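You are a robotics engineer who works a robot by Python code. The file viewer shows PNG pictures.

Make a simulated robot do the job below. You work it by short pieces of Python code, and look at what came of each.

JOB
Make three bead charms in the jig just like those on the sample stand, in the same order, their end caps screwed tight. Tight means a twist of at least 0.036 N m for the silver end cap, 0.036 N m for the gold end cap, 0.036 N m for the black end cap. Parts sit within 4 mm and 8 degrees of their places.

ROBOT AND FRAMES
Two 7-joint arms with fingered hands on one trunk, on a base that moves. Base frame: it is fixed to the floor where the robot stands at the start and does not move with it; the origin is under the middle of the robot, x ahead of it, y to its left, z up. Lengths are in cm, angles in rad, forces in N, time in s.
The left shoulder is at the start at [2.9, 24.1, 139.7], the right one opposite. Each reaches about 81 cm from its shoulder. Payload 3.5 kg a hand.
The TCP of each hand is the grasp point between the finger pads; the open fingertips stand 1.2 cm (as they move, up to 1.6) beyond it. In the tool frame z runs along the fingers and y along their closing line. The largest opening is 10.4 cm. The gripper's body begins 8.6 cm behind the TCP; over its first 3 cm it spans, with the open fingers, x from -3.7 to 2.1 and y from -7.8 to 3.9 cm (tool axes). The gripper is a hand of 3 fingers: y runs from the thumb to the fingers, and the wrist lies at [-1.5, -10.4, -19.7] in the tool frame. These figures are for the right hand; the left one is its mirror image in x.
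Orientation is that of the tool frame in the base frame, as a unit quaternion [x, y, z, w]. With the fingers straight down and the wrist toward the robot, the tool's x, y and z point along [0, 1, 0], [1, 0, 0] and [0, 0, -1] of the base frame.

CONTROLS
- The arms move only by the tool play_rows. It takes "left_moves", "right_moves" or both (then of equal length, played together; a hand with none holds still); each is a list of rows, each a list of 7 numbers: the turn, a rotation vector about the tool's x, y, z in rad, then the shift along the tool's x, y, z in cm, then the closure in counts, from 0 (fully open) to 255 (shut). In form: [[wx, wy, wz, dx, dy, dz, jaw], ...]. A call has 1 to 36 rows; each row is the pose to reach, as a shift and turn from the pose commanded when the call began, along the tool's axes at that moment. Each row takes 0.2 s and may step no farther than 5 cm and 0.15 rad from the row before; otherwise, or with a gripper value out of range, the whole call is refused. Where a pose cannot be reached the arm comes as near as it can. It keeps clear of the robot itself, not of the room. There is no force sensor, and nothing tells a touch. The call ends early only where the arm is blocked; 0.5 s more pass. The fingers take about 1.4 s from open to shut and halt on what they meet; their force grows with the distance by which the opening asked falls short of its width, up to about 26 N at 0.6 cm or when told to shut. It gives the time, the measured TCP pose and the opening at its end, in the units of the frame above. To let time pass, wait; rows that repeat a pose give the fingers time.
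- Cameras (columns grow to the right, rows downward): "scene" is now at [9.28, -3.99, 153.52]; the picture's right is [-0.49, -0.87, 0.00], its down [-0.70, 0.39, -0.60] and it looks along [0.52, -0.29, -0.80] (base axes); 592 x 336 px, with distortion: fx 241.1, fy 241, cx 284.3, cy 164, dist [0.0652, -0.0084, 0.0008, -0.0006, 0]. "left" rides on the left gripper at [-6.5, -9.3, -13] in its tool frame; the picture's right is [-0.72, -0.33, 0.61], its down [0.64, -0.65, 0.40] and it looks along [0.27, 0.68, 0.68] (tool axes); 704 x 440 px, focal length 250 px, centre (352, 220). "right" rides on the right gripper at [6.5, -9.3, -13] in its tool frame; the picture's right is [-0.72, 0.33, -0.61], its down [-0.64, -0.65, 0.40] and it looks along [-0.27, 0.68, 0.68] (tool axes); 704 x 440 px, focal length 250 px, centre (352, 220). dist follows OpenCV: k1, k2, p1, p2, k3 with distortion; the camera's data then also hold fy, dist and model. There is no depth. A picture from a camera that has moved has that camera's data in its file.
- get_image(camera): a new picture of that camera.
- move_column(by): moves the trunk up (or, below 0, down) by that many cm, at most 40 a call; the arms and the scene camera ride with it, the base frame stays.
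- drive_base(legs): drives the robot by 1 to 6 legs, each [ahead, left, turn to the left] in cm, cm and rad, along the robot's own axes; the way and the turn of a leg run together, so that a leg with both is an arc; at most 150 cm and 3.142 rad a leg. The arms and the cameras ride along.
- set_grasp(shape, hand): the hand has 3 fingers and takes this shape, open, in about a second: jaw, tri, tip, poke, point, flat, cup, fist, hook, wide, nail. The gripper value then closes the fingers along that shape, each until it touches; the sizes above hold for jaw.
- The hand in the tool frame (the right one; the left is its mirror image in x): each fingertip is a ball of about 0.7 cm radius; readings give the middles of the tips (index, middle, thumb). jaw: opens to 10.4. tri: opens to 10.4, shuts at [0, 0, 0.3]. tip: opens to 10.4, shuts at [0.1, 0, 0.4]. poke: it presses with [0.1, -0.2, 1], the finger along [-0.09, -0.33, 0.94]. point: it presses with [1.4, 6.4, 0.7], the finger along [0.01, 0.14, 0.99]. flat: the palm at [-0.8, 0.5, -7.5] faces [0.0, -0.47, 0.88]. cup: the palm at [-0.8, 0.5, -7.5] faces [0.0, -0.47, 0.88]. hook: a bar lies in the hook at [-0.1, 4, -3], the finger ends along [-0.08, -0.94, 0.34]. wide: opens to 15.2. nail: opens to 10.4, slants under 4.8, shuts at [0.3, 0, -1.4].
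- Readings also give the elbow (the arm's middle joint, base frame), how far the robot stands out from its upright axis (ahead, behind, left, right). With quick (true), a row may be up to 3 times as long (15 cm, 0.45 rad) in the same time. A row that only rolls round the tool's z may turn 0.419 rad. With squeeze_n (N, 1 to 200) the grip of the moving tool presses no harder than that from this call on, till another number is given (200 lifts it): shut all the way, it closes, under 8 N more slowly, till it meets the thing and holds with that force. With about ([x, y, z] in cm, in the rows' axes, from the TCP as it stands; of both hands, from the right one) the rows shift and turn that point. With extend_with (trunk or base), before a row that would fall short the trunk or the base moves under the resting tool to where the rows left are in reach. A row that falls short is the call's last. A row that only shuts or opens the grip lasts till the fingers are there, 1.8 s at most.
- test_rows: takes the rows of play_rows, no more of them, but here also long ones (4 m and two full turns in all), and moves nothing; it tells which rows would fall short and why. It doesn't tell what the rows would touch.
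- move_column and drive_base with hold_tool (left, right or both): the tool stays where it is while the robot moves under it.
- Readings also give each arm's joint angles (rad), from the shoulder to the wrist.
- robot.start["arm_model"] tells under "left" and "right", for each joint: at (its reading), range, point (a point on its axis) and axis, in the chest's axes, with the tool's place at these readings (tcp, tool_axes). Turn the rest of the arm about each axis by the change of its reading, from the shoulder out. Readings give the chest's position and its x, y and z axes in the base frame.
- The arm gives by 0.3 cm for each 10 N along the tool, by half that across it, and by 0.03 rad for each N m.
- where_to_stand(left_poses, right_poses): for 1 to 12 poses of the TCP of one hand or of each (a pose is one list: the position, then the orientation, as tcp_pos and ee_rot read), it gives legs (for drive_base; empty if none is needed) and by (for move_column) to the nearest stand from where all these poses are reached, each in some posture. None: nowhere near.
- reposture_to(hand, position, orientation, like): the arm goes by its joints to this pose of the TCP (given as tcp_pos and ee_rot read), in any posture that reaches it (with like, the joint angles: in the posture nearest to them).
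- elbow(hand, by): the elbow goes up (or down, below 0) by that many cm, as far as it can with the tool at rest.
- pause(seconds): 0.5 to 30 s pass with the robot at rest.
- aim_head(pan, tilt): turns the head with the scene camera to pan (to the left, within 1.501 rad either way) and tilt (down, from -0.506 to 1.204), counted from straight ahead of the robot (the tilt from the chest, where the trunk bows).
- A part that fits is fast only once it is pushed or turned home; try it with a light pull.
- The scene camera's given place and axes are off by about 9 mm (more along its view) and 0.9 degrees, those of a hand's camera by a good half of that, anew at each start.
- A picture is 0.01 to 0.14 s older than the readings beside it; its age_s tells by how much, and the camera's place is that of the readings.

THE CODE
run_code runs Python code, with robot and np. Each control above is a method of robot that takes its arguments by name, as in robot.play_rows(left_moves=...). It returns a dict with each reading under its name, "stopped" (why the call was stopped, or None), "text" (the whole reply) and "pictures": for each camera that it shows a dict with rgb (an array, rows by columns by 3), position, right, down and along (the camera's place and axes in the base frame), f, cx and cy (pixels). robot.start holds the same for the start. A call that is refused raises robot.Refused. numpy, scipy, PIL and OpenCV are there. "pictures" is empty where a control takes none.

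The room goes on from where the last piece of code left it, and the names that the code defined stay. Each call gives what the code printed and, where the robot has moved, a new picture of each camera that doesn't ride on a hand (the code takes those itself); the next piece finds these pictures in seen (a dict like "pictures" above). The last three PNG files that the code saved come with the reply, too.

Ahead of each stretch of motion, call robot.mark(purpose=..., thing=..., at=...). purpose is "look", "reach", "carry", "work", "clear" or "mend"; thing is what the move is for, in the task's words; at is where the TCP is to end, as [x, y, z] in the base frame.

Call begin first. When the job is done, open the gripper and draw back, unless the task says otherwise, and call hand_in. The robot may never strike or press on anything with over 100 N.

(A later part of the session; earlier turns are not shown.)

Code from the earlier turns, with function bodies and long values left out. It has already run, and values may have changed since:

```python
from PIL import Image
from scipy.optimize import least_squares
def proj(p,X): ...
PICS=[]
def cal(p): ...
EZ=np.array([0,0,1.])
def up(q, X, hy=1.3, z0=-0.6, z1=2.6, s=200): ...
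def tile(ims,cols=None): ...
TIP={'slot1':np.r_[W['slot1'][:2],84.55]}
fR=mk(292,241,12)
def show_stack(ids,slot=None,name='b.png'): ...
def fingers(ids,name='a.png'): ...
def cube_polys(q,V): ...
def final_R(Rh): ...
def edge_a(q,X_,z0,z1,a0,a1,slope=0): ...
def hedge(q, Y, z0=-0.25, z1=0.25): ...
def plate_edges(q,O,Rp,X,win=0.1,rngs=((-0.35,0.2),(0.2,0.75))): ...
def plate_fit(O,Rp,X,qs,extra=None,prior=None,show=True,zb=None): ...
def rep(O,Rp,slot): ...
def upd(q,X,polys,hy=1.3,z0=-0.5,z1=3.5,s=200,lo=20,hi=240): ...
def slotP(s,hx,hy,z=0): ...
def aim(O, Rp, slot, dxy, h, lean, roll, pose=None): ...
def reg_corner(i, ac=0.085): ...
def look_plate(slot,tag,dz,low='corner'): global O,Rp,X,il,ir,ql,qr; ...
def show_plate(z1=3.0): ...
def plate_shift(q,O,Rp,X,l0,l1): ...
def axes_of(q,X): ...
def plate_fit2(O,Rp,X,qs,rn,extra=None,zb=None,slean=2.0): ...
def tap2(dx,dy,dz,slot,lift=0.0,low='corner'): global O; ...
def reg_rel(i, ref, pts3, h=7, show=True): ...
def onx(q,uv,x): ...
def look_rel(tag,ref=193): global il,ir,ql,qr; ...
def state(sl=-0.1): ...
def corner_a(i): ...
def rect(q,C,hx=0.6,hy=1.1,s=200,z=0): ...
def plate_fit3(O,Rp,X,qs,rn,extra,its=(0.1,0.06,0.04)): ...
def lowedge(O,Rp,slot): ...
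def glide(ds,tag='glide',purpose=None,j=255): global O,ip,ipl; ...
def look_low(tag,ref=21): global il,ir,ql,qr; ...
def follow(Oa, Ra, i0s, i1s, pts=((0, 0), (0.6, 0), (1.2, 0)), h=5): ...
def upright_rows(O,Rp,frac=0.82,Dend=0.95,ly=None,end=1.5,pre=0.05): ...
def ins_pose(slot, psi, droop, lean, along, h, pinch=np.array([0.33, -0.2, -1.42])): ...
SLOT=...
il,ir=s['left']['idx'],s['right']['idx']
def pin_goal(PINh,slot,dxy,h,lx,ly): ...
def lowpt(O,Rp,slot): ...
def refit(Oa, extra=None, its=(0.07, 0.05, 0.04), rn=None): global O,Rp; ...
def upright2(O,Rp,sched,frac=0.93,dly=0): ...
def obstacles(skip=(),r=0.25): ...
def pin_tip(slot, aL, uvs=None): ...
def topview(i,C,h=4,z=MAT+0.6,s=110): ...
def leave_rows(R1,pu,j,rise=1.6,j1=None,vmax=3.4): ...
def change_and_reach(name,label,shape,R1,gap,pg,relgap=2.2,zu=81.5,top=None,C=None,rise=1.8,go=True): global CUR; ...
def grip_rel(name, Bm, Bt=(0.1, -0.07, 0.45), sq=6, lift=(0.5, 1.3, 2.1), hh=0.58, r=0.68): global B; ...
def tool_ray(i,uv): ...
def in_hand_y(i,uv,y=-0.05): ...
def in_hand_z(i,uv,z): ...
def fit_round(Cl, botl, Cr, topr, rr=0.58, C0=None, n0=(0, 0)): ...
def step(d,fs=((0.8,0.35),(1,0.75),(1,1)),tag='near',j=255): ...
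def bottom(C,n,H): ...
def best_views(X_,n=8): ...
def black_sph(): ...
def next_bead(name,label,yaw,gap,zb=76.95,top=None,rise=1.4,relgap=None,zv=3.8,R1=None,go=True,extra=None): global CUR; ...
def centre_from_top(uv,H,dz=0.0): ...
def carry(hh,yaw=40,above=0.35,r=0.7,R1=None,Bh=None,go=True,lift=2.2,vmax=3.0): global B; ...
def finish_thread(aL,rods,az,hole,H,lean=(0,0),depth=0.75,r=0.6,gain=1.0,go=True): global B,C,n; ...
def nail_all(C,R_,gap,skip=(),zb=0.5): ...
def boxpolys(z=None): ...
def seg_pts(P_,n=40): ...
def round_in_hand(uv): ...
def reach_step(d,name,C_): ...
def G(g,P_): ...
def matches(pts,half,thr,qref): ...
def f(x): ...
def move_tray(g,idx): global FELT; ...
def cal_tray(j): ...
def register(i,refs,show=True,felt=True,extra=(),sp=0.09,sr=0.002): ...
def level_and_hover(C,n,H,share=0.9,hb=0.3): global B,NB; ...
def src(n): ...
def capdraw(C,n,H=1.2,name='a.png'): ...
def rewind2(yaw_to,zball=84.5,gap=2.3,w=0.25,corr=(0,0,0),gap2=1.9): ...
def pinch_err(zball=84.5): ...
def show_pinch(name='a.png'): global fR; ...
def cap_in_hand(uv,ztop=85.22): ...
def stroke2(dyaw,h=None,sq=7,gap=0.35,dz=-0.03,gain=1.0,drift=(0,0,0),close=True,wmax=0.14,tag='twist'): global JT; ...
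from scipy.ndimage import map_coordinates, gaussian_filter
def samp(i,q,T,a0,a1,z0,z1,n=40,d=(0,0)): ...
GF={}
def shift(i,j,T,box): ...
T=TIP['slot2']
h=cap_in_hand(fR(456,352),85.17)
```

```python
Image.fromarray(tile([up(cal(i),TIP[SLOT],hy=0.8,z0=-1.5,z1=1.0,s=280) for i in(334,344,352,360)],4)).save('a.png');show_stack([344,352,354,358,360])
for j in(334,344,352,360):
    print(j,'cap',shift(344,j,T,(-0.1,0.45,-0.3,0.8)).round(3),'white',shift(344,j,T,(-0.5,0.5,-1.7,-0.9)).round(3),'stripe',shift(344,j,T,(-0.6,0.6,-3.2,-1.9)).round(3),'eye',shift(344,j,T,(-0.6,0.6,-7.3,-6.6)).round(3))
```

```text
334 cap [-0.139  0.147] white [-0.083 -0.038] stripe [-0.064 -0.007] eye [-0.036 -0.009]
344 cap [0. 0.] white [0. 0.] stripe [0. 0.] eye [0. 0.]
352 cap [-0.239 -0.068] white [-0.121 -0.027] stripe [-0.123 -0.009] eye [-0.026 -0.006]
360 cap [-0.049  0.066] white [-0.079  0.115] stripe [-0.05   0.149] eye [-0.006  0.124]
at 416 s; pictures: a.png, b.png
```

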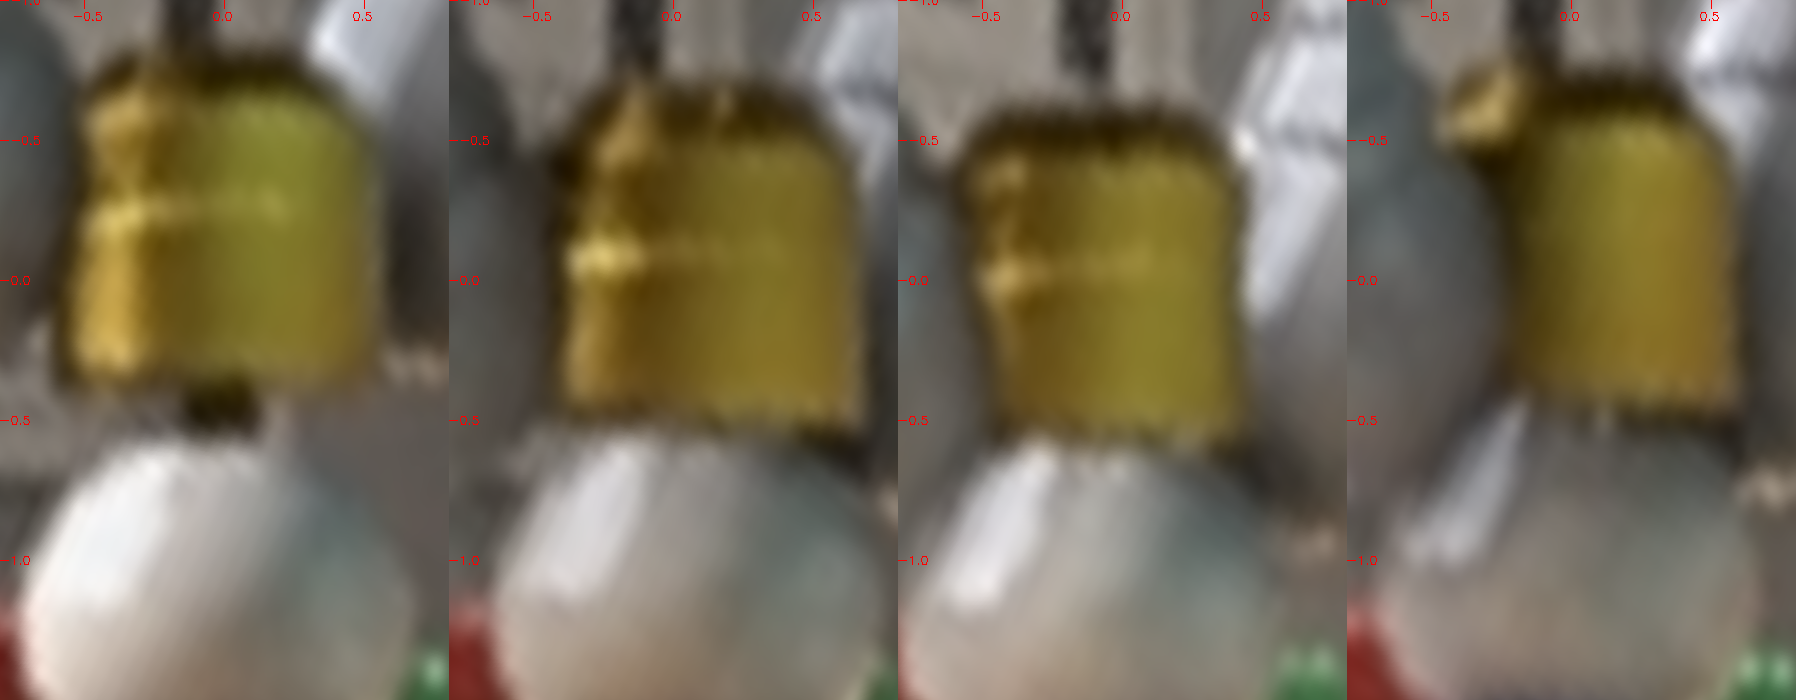

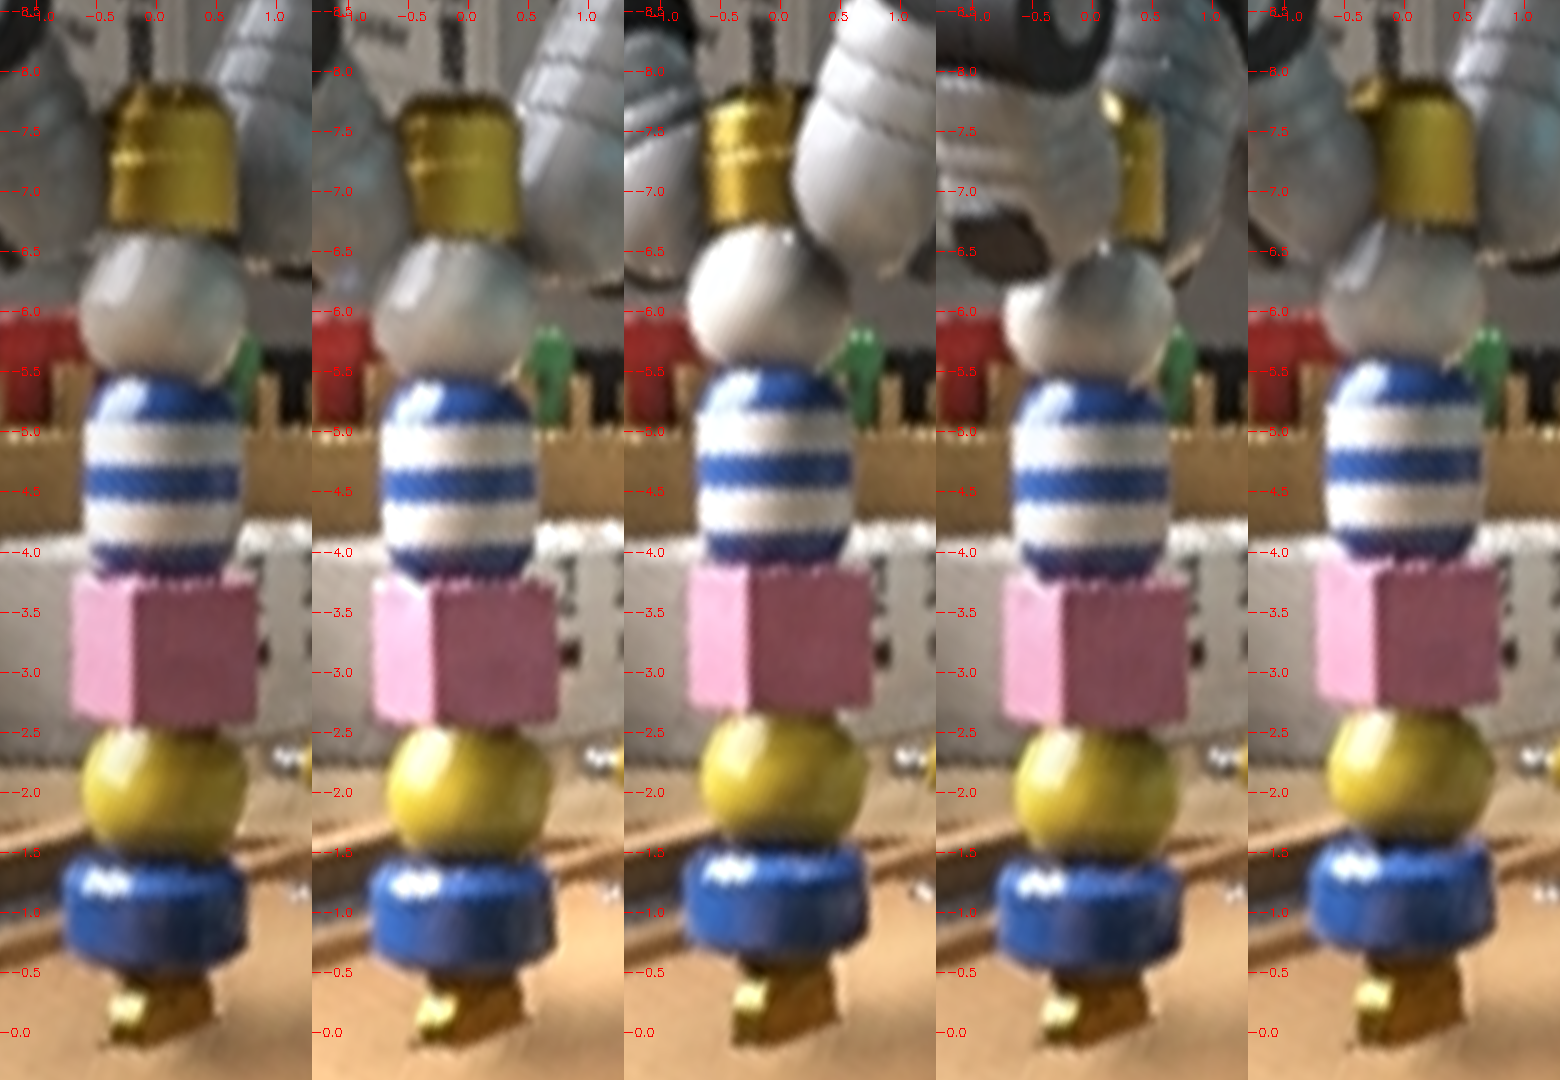

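```python
stroke2(-50,close=False,sq=10,drift=(-0.04,0.04,0),dz=-0.12,wmax=0.12)
fingers([341,355,ir],'b.png')
```

```text
every row is in reach
right fingertips at the last pose, as now bent (base frame): [[49.7, -26.9, 84.1], [48.5, -28.0, 90.3], [47.6, -27.0, 84.2]]
twist right t 418.1 pos [ 48.74 -27.06  84.61] err [-0.053 -0.198  0.504] roterr [-0.006 -0.001 -0.002] gap 0.6 q [1.738, 0.885, -1.88, 2.391, 0.654, -1.388, 1.712]
reg 362 left 13 med 0.07 max 0.96 [ 0.011 -0.009  0.003] [-0.201 -0.026  0.097]
reg 363 right 168 med err 0.16 max 2.9 [-0.133 -0.082  0.01 ] [ 1.722  0.557 -0.28 ]
pics 362 363 cam-based err [-0.067 -0.223  0.514] rot [-0.365 -0.124 -0.054] tips [[0.14, 0.94, 0.42], [-0.96, -0.2, -5.81], [0.14, -0.99, 0.25]]
actual - nominal [-0.056 -0.245  0.62 ]
pinch rel axis [-0.05 -0.07 -0.12] in tool [-0.07 -0.04  0.12]
at 418 s; pictures: scene, a.png, b.png
```

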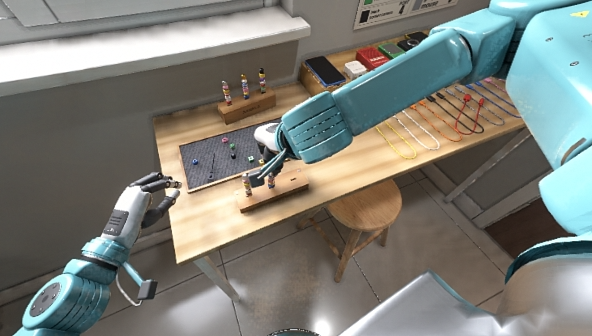

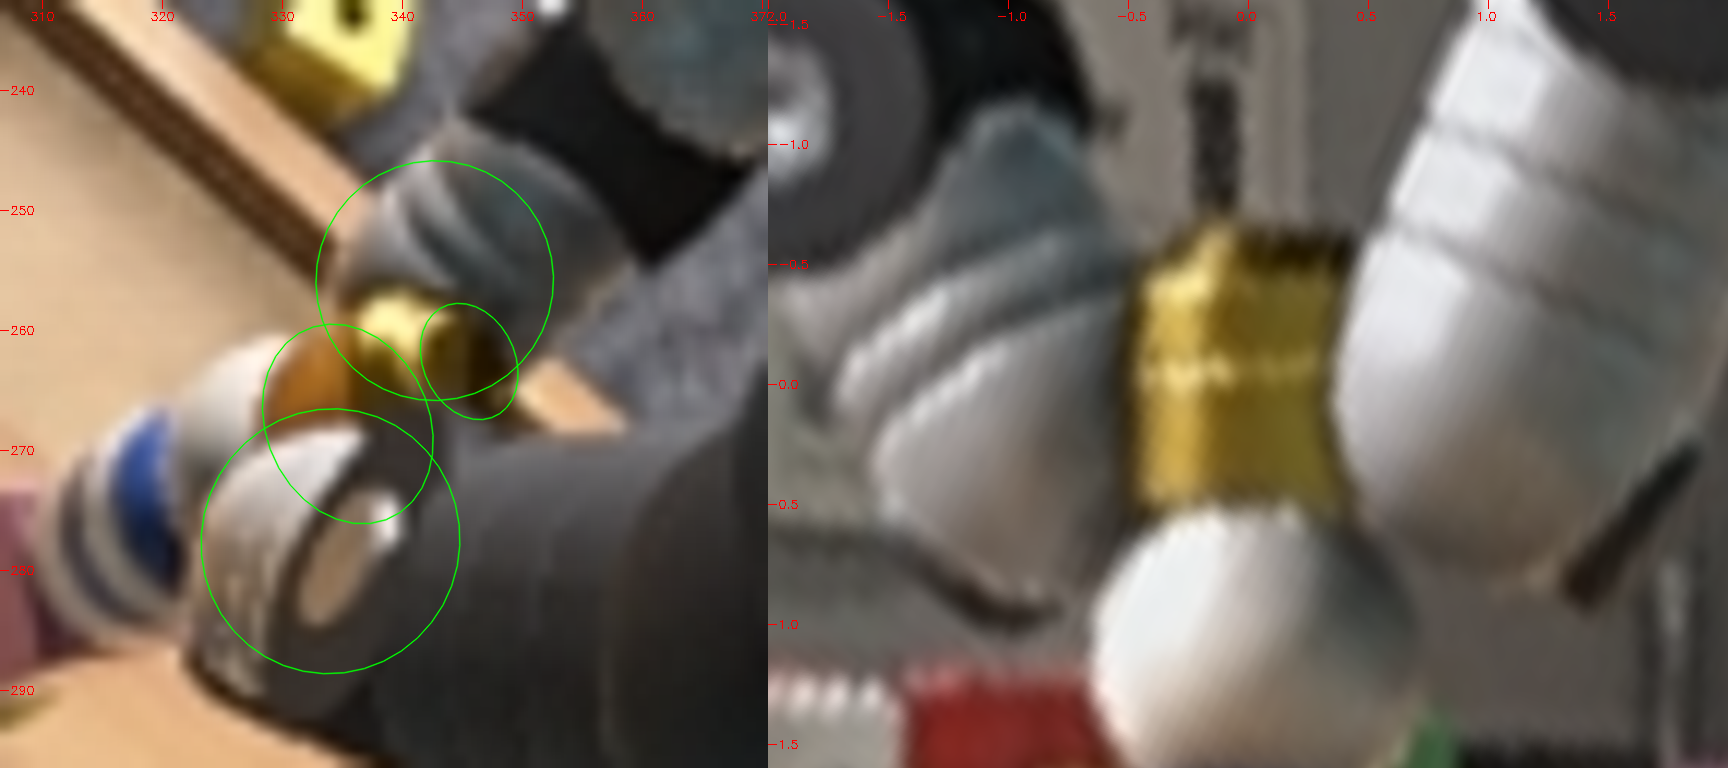

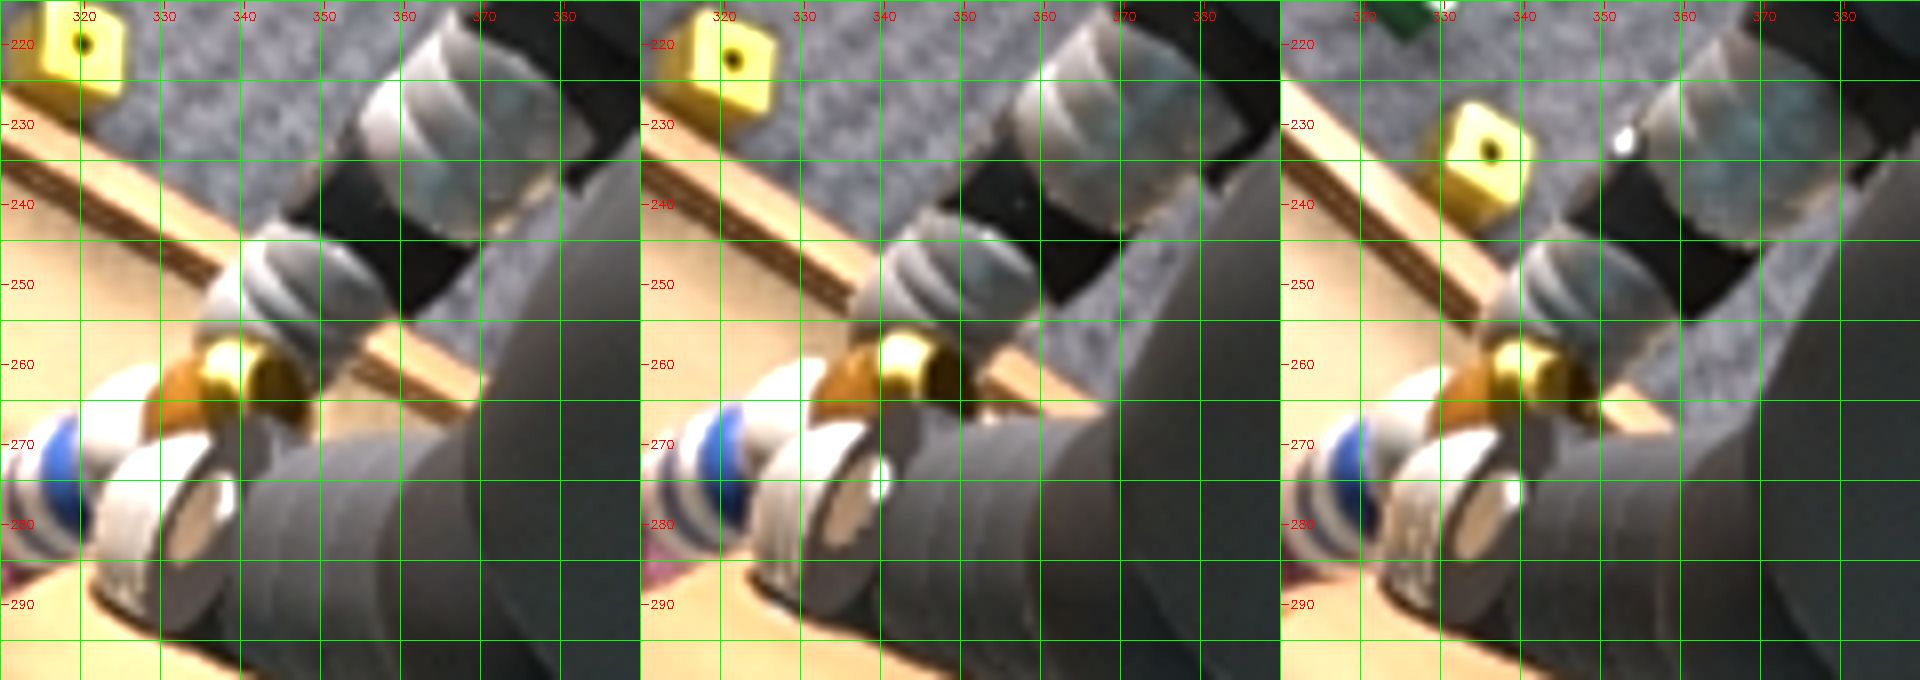

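```python
rewind2(138,corr=(0.12,-0.15,0.06));show_pinch()
for j in(338,342,348,356,il):
    c,s=shift(342,j,T,(-0.5,0.0,-0.3,0.75)),shift(342,j,T,(-0.6,0.6,-3.2,-1.9));e=shift(342,j,T,(-0.6,0.6,-7.3,-6.6));print(j,'cap',c.round(3),'stripe',s.round(3),'eye',e.round(3),'rel',(c[1]-s[1]).round(3))
Image.fromarray(tile([up(cal(i),TIP[SLOT],hy=0.8,z0=-1.2,z1=1.0,s=280) for i in(342,348,356,il)],4)).save('b.png')
```

```text
every row is in reach
right fingertips at the last pose, as now bent (base frame): [[48.1, -26.3, 84.3], [49.6, -26.5, 90.5], [49.6, -27.7, 84.4]]
rewind right t 422.1 pos [ 48.84 -26.81  84.79] err [-0.053 -0.08   0.483] roterr [ 0.004 -0.003 -0.002] gap 1.9 q [1.766, 0.719, -1.831, 1.583, 2.246, -1.335, -1.724]
reg 364 left 13 med 0.13 max 0.62 [-0.001  0.015 -0.02 ] [0.338 0.313 0.135]
reg 365 right 73 med err 0.6 max 2.26 [-0.021 -0.071 -0.051] [-1.157 -1.177  0.136]
pics 364 365 cam-based err [-0.156 -0.052  0.464] rot [ 0.143 -0.266 -0.027] tips [[0.02, 1.59, 0.44], [-0.8, -0.39, -4.73], [-0.02, -1.78, 0.34]]
actual - nominal [-0.167 -0.101  0.588]
pinch rel axis [ 0.01 -0.01  0.03] in tool [-0.   -0.01 -0.03]
338 cap [-0.032  0.025] stripe [-0.031 -0.004] eye [-0.031 -0.008] rel 0.029
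342 cap [0. 0.] stripe [0. 0.] eye [0. 0.] rel 0.0
348 cap [ 0.005 -0.024] stripe [ 0.006 -0.002] eye [ 0.007 -0.   ] rel -0.022
356 cap [-0.017 -0.051] stripe [-0.011 -0.013] eye [-0.001 -0.012] rel -0.038
364 cap [-0.023 -0.052] stripe [-0.012  0.01 ] eye [-0.013  0.017] rel -0.063
at 422 s; pictures: scene, a.png, b.png
```

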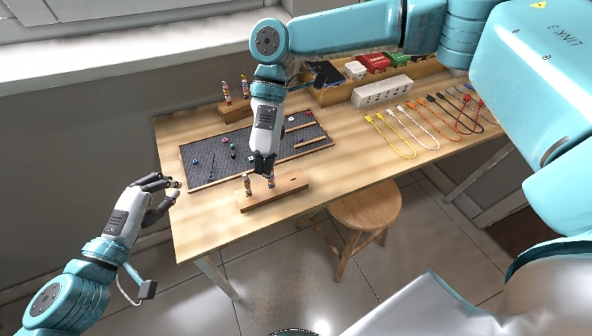

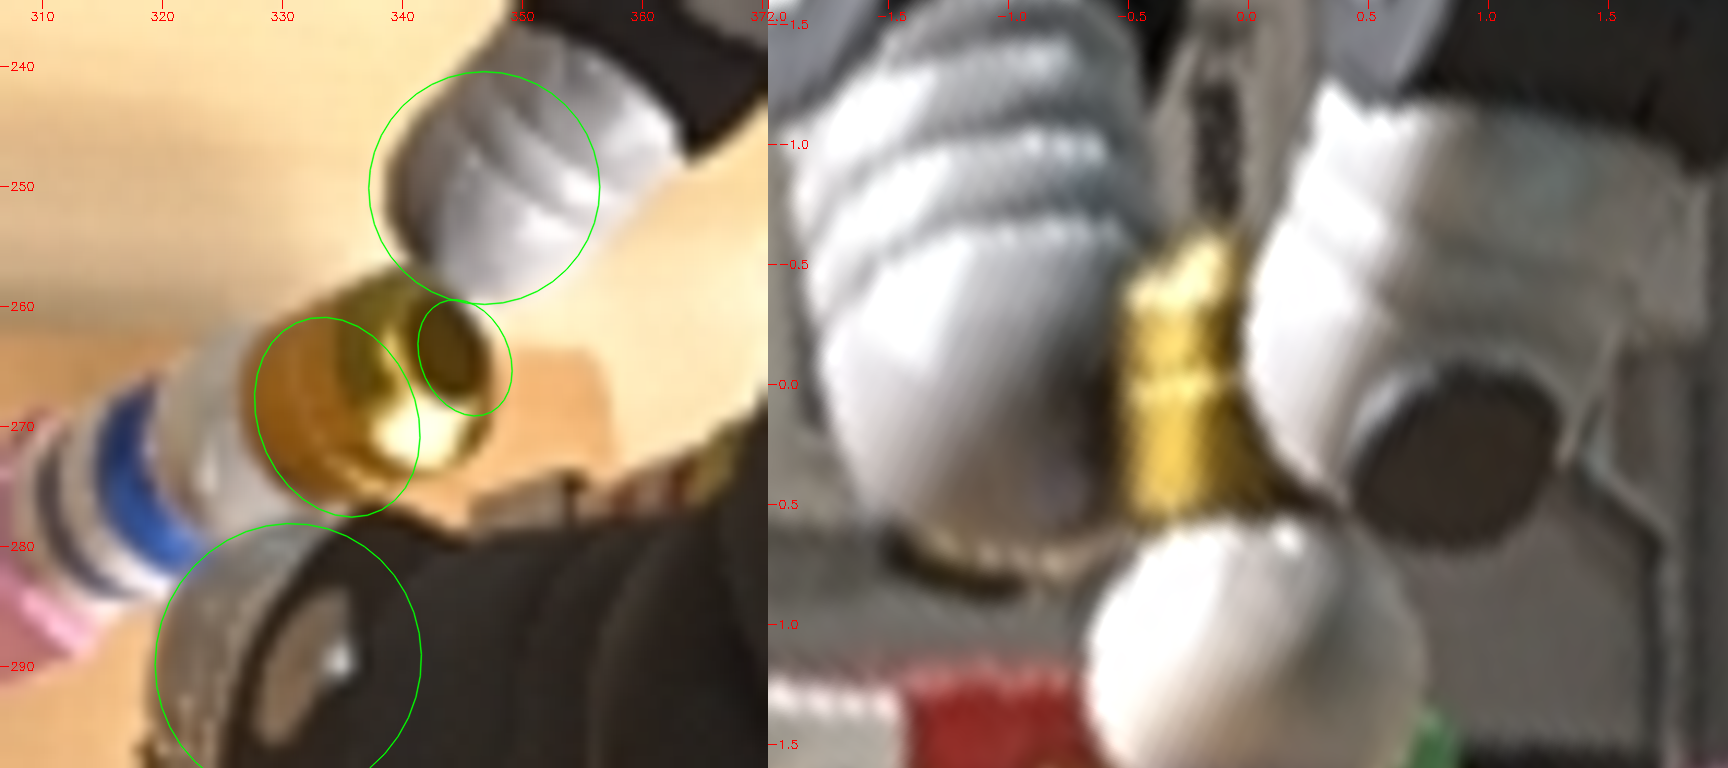

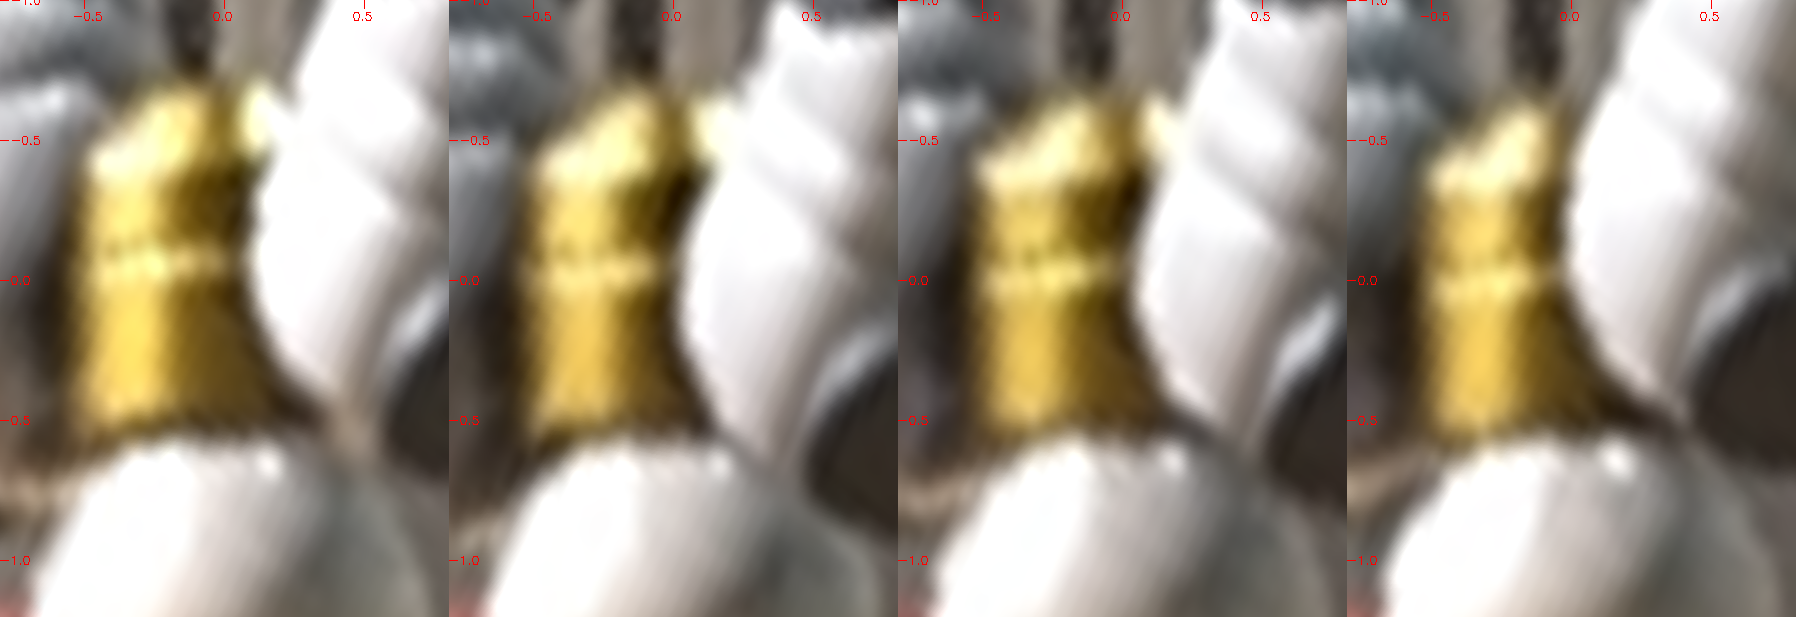

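```python
h=cap_in_hand(fR(450,350),85.15)
stroke2(-153,h,gain=0.7,sq=8,drift=(-0.10,0.12,0),dz=-0.10)
fingers([341,363,ir],'b.png')
```

```text
cap rel TIP [-0.07 -0.04] in hand [ 0.18 -0.03  0.24] want [ 0.11 -0.07  0.24]
every row is in reach
right fingertips at the last pose, as now bent (base frame): [[50.3, -27.4, 84.2], [48.1, -27.6, 89.3], [47.0, -26.6, 84.3]]
twist right t 427.6 pos [ 48.68 -27.22  84.59] err [-0.053 -0.374  0.39 ] roterr [-0.001  0.005 -0.004] gap 0.86 q [1.721, 0.756, -1.854, 2.368, 0.705, -1.632, 1.944]
reg 366 left 10 med 0.14 max 2.39 [ 0.019 -0.017  0.006] [ 0.5    0.186 -0.467]
reg 367 right 217 med err 0.15 max 2.96 [-0.026 -0.034 -0.03 ] [ 0.776  1.506 -0.35 ]
pics 366 367 cam-based err [-0.086 -0.314  0.429] rot [-0.068  0.163 -0.264] tips [[0.15, 0.69, 0.25], [-0.81, -0.22, -5.78], [-0.11, -0.97, 0.15]]
actual - nominal [-0.119 -0.334  0.546]
pinch rel axis [-0.1  -0.14 -0.11] in tool [-0.16 -0.06  0.12]
at 428 s; pictures: scene, a.png, b.png
```

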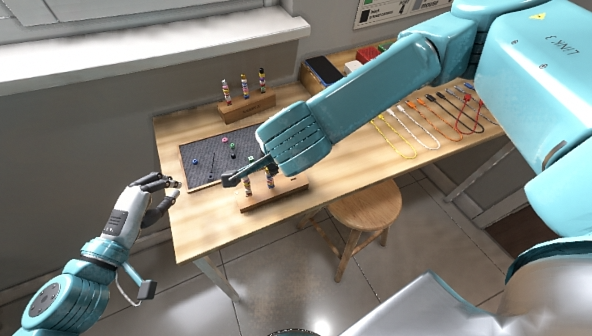

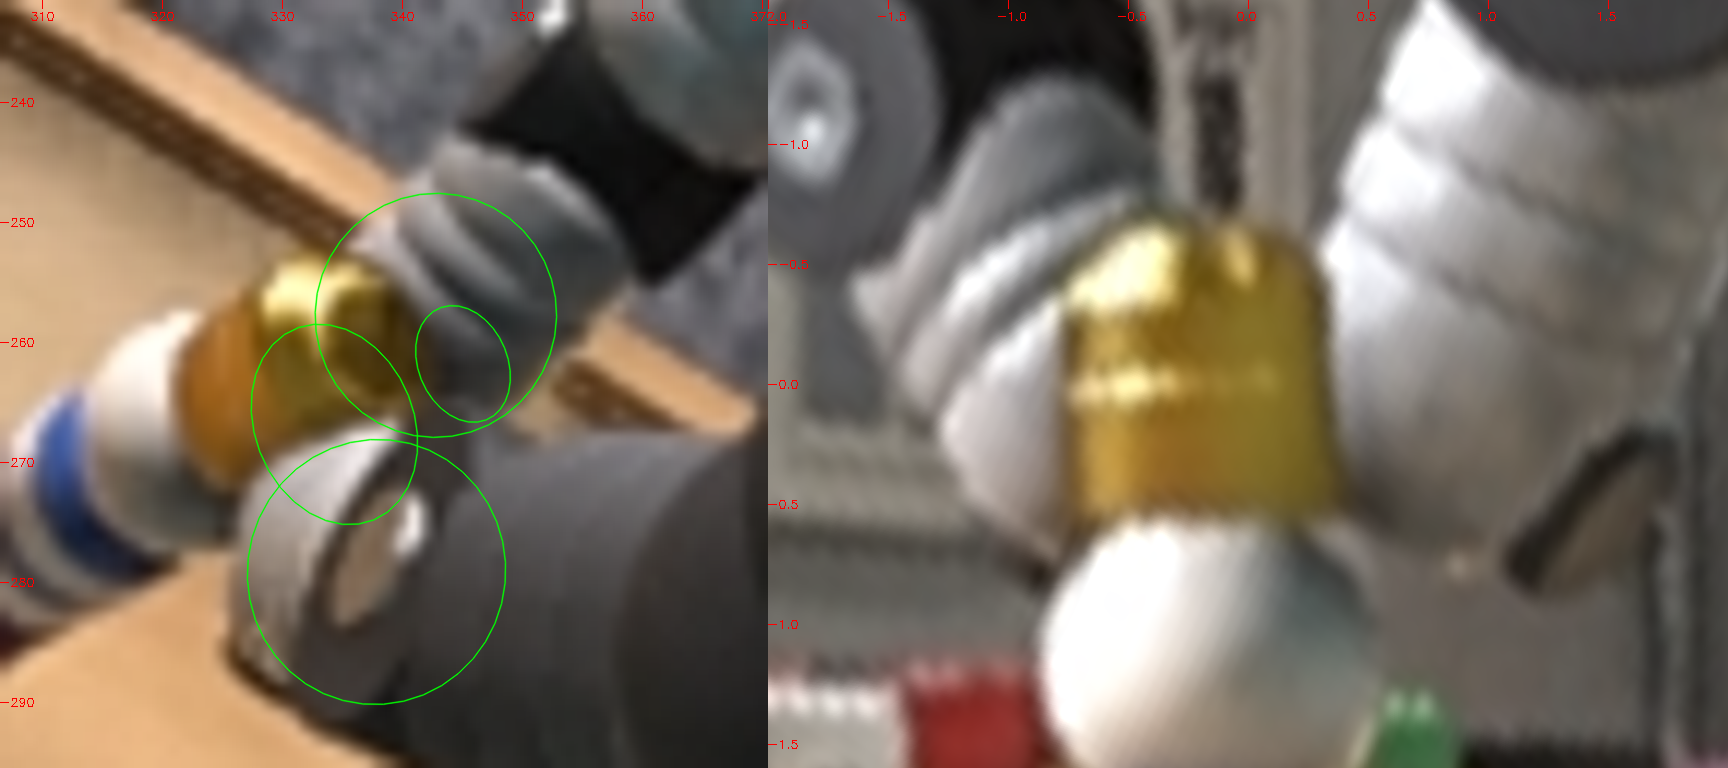

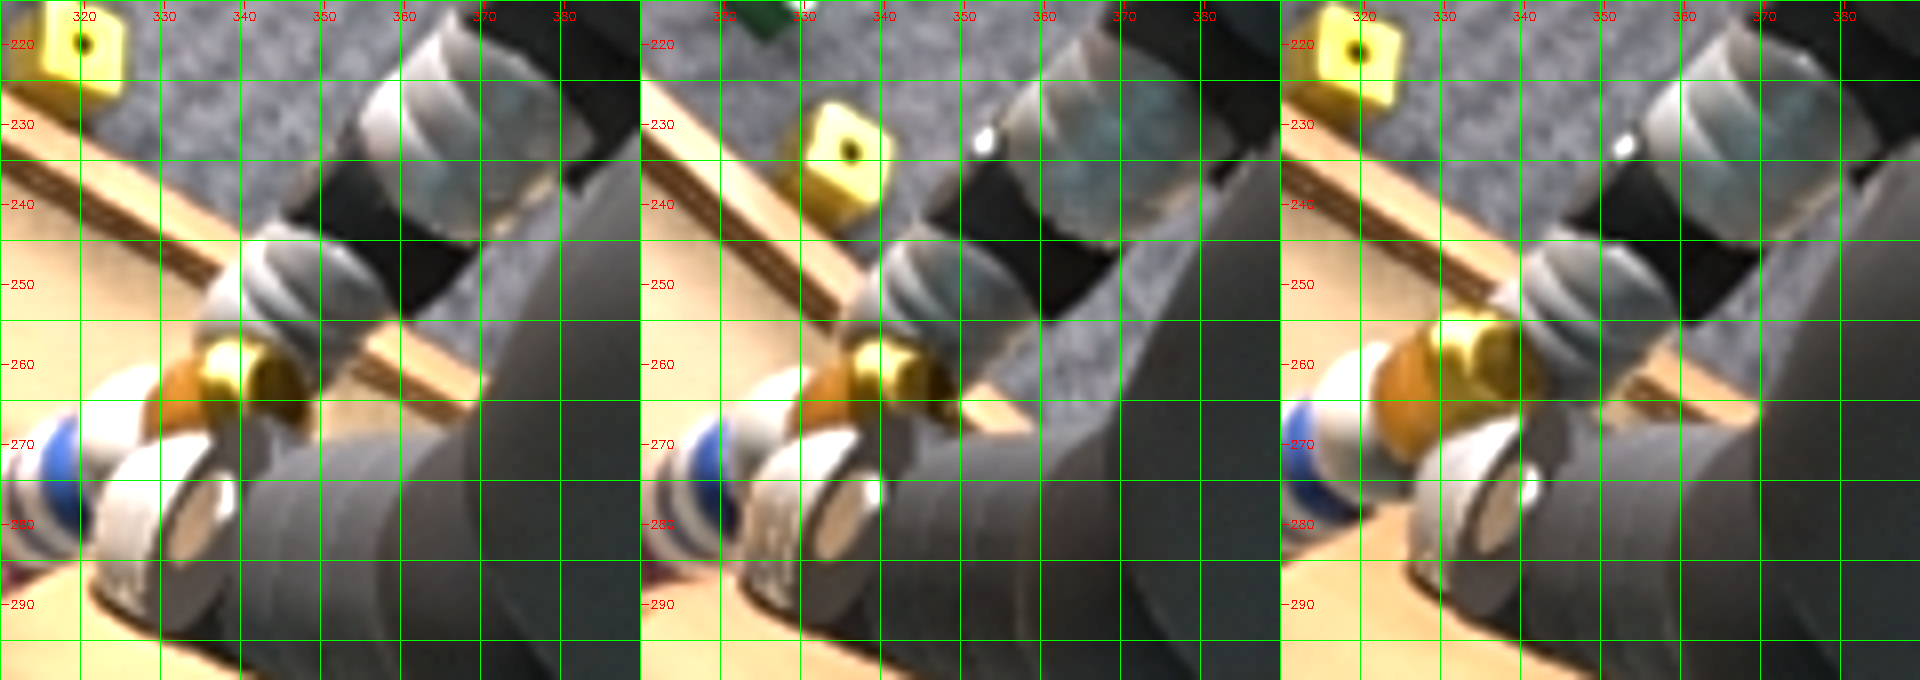

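```python
rewind2(125,corr=(0.03,-0.27,0.0));show_pinch()
def sink(js):
    for j in js:
        c,s=shift(342,j,T,(-0.5,-0.1,-0.3,0.7)),shift(342,j,T,(-0.6,0.6,-3.2,-1.9));e=shift(342,j,T,(-0.6,0.6,-7.3,-6.6));print(j,'cap',c.round(3),'stripe',s.round(3),'eye',e.round(3),'rel',(c[1]-s[1]).round(3))
sink((338,348,356,364,il))
Image.fromarray(tile([up(cal(i),TIP[SLOT],hy=0.8,z0=-1.2,z1=1.0,s=280) for i in(348,356,364,il)],4)).save('b.png')
```

```text
every row is in reach
right fingertips at the last pose, as now bent (base frame): [[48.4, -26.4, 84.4], [49.6, -26.5, 90.5], [49.5, -27.6, 84.5]]
rewind right t 431.5 pos [ 48.92 -26.91  84.76] err [ 0.041 -0.133  0.46 ] roterr [0.001 0.001 0.009] gap 1.6 q [1.81, 0.77, -1.878, 1.667, 2.229, -1.19, -1.517]
reg 368 left 14 med 0.1 max 1.25 [ 0.01   0.007 -0.007] [-0.061  0.209 -0.373]
reg 369 right 96 med err 0.15 max 1.71 [ 0.022 -0.143 -0.027] [-0.176 -0.395  1.49 ]
pics 368 369 cam-based err [-0.076  0.066  0.424] rot [0.122 0.121 0.538] tips [[-0.03, 1.81, 0.45], [-0.9, -0.35, -4.83], [-0.01, -1.89, 0.35]]
actual - nominal [-0.1   -0.     0.533]
pinch rel axis [ 0.05  0.06 -0.01] in tool [-0.08  0.02  0.01]
338 cap [-0.032  0.027] stripe [-0.031 -0.004] eye [-0.031 -0.008] rel 0.031
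348 cap [ 0.008 -0.023] stripe [ 0.006 -0.002] eye [ 0.007 -0.   ] rel -0.021
356 cap [-0.016 -0.05 ] stripe [-0.011 -0.013] eye [-0.001 -0.012] rel -0.037
364 cap [-0.013 -0.048] stripe [-0.012  0.01 ] eye [-0.013  0.017] rel -0.058
368 cap [ 0.055 -0.07 ] stripe [0.019 0.007] eye [-0.008  0.006] rel -0.077
at 432 s; pictures: scene, a.png, b.png
```

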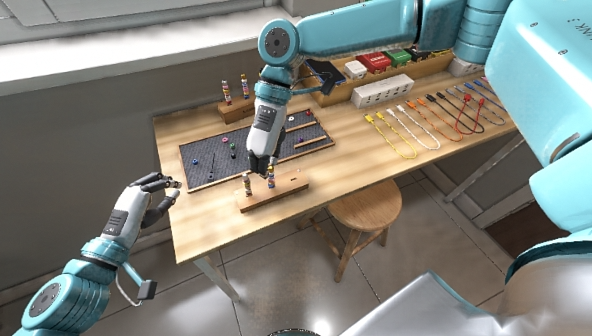

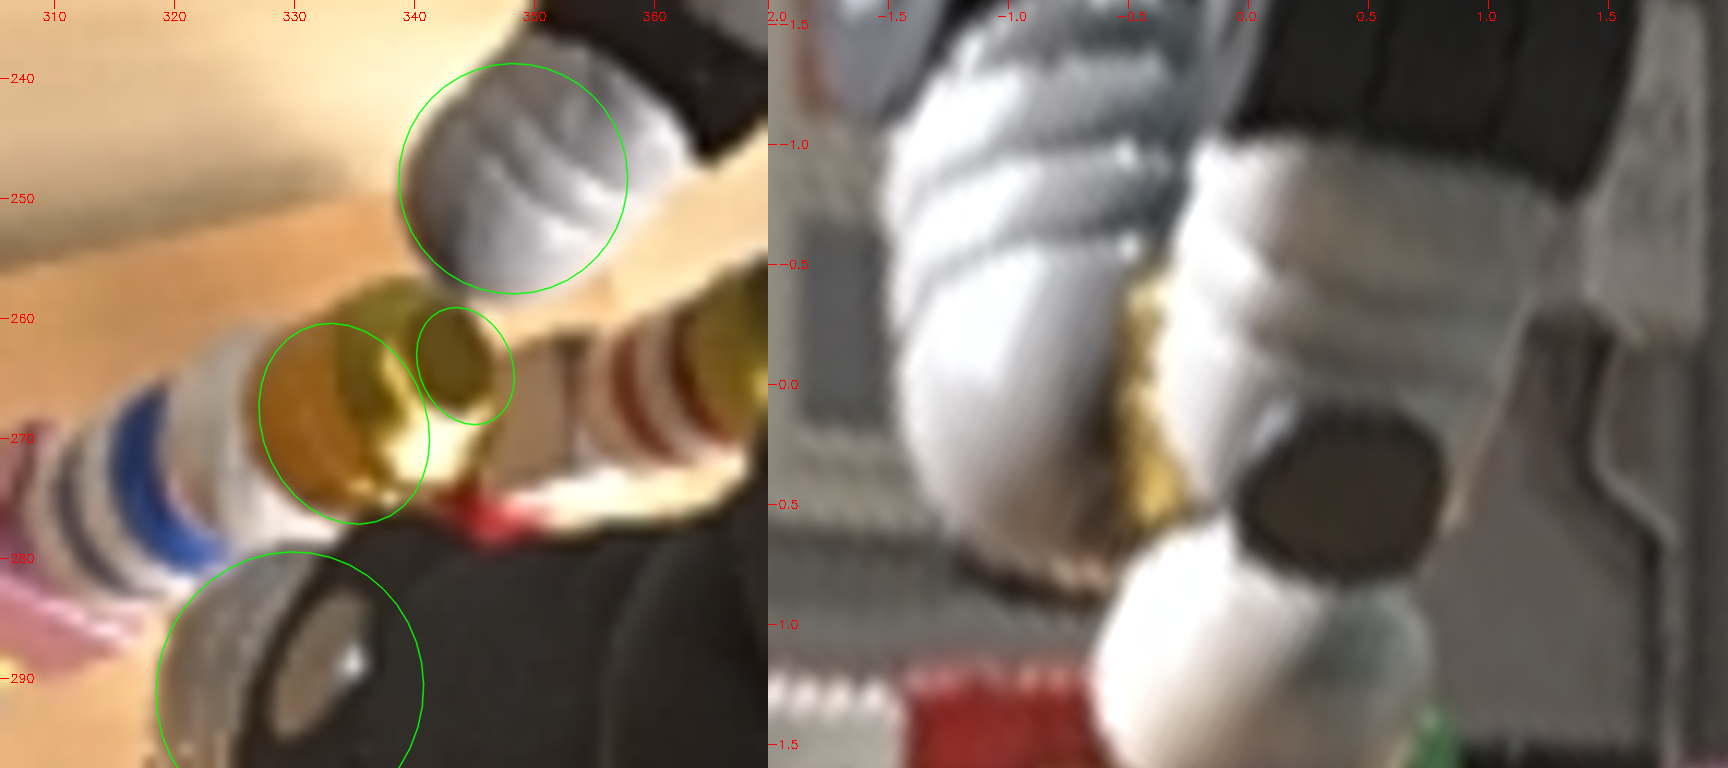

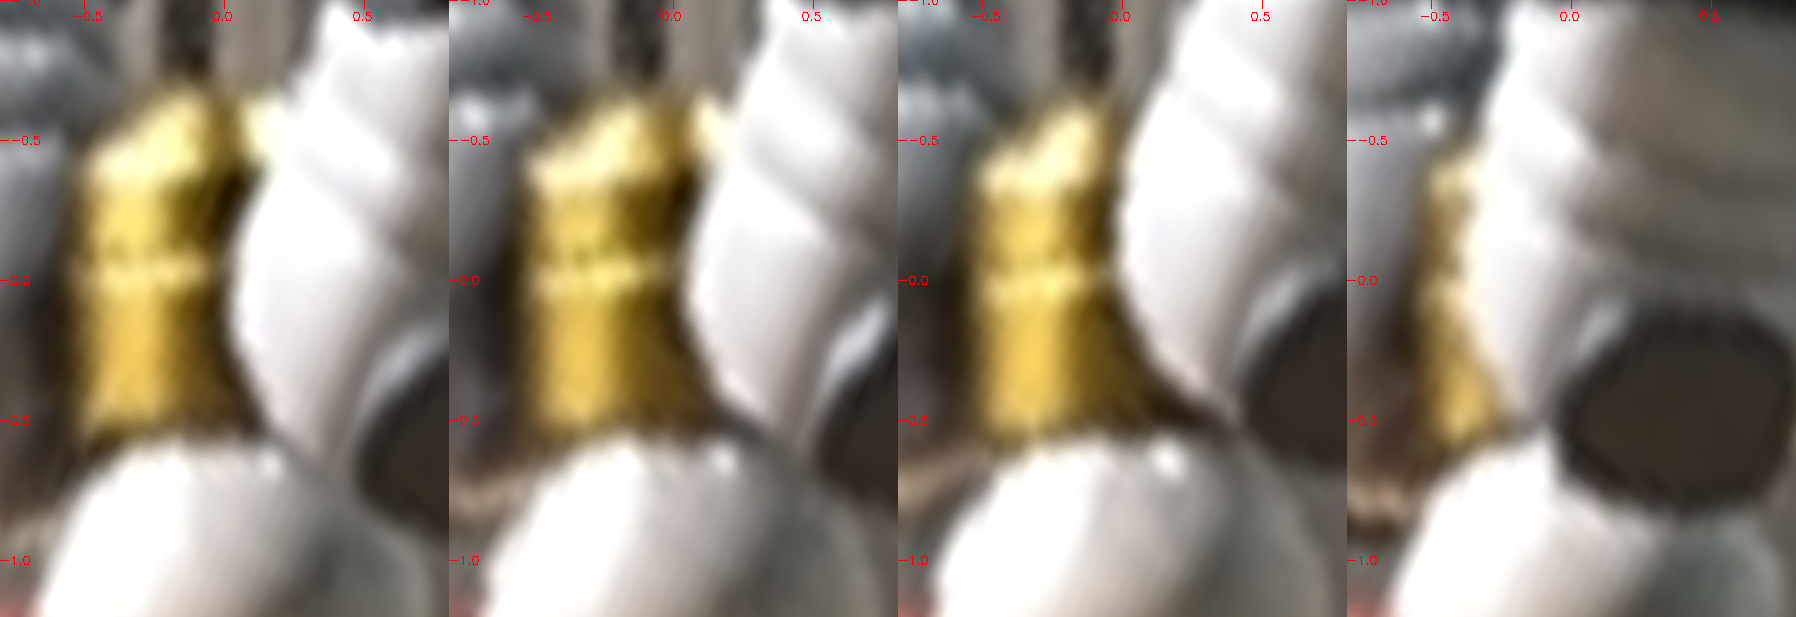

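```python
TB=np.array([0.06,-0.07,0.24])
h=cap_in_hand(fR(452,358),85.13)
stroke2(-55,h,gain=1.0,sq=8,drift=(-0.04,0.03,0),dz=-0.05,wmax=0.12)
fingers([359,361,ir],'b.png')
```

```text
cap rel TIP [-0.07  0.  ] in hand [ 0.24 -0.05  0.24] want [ 0.06 -0.07  0.24]
every row is in reach
right fingertips at the last pose, as now bent (base frame): [[49.4, -25.3, 84.1], [49.5, -27.6, 89.5], [48.1, -28.8, 84.3]]
twist right t 434.5 pos [ 48.83 -26.83  84.74] err [ 0.072 -0.014  0.491] roterr [-0.003 -0.001  0.   ] gap 0.79 q [2.009, 0.991, -2.143, 2.072, 1.71, -0.576, -0.309]
reg 370 left 14 med 0.08 max 0.61 [-0.009 -0.01  -0.028] [-0.242  0.031  0.139]
reg 371 right 34 med err 0.16 max 1.99 [-0.177 -0.014 -0.062] [ 0.854 -0.695 -0.19 ]
pics 370 371 cam-based err [ 0.01  -0.038  0.4  ] rot [-0.067  0.01   0.066] tips [[0.07, 1.02, 0.37], [-0.75, -0.32, -5.78], [-0.02, -1.11, 0.32]]
actual - nominal [-0.01  -0.038  0.506]
pinch rel axis [-0.02 -0.   -0.09] in tool [ 0.02 -0.01  0.09]
at 435 s; pictures: scene, a.png, b.png
```

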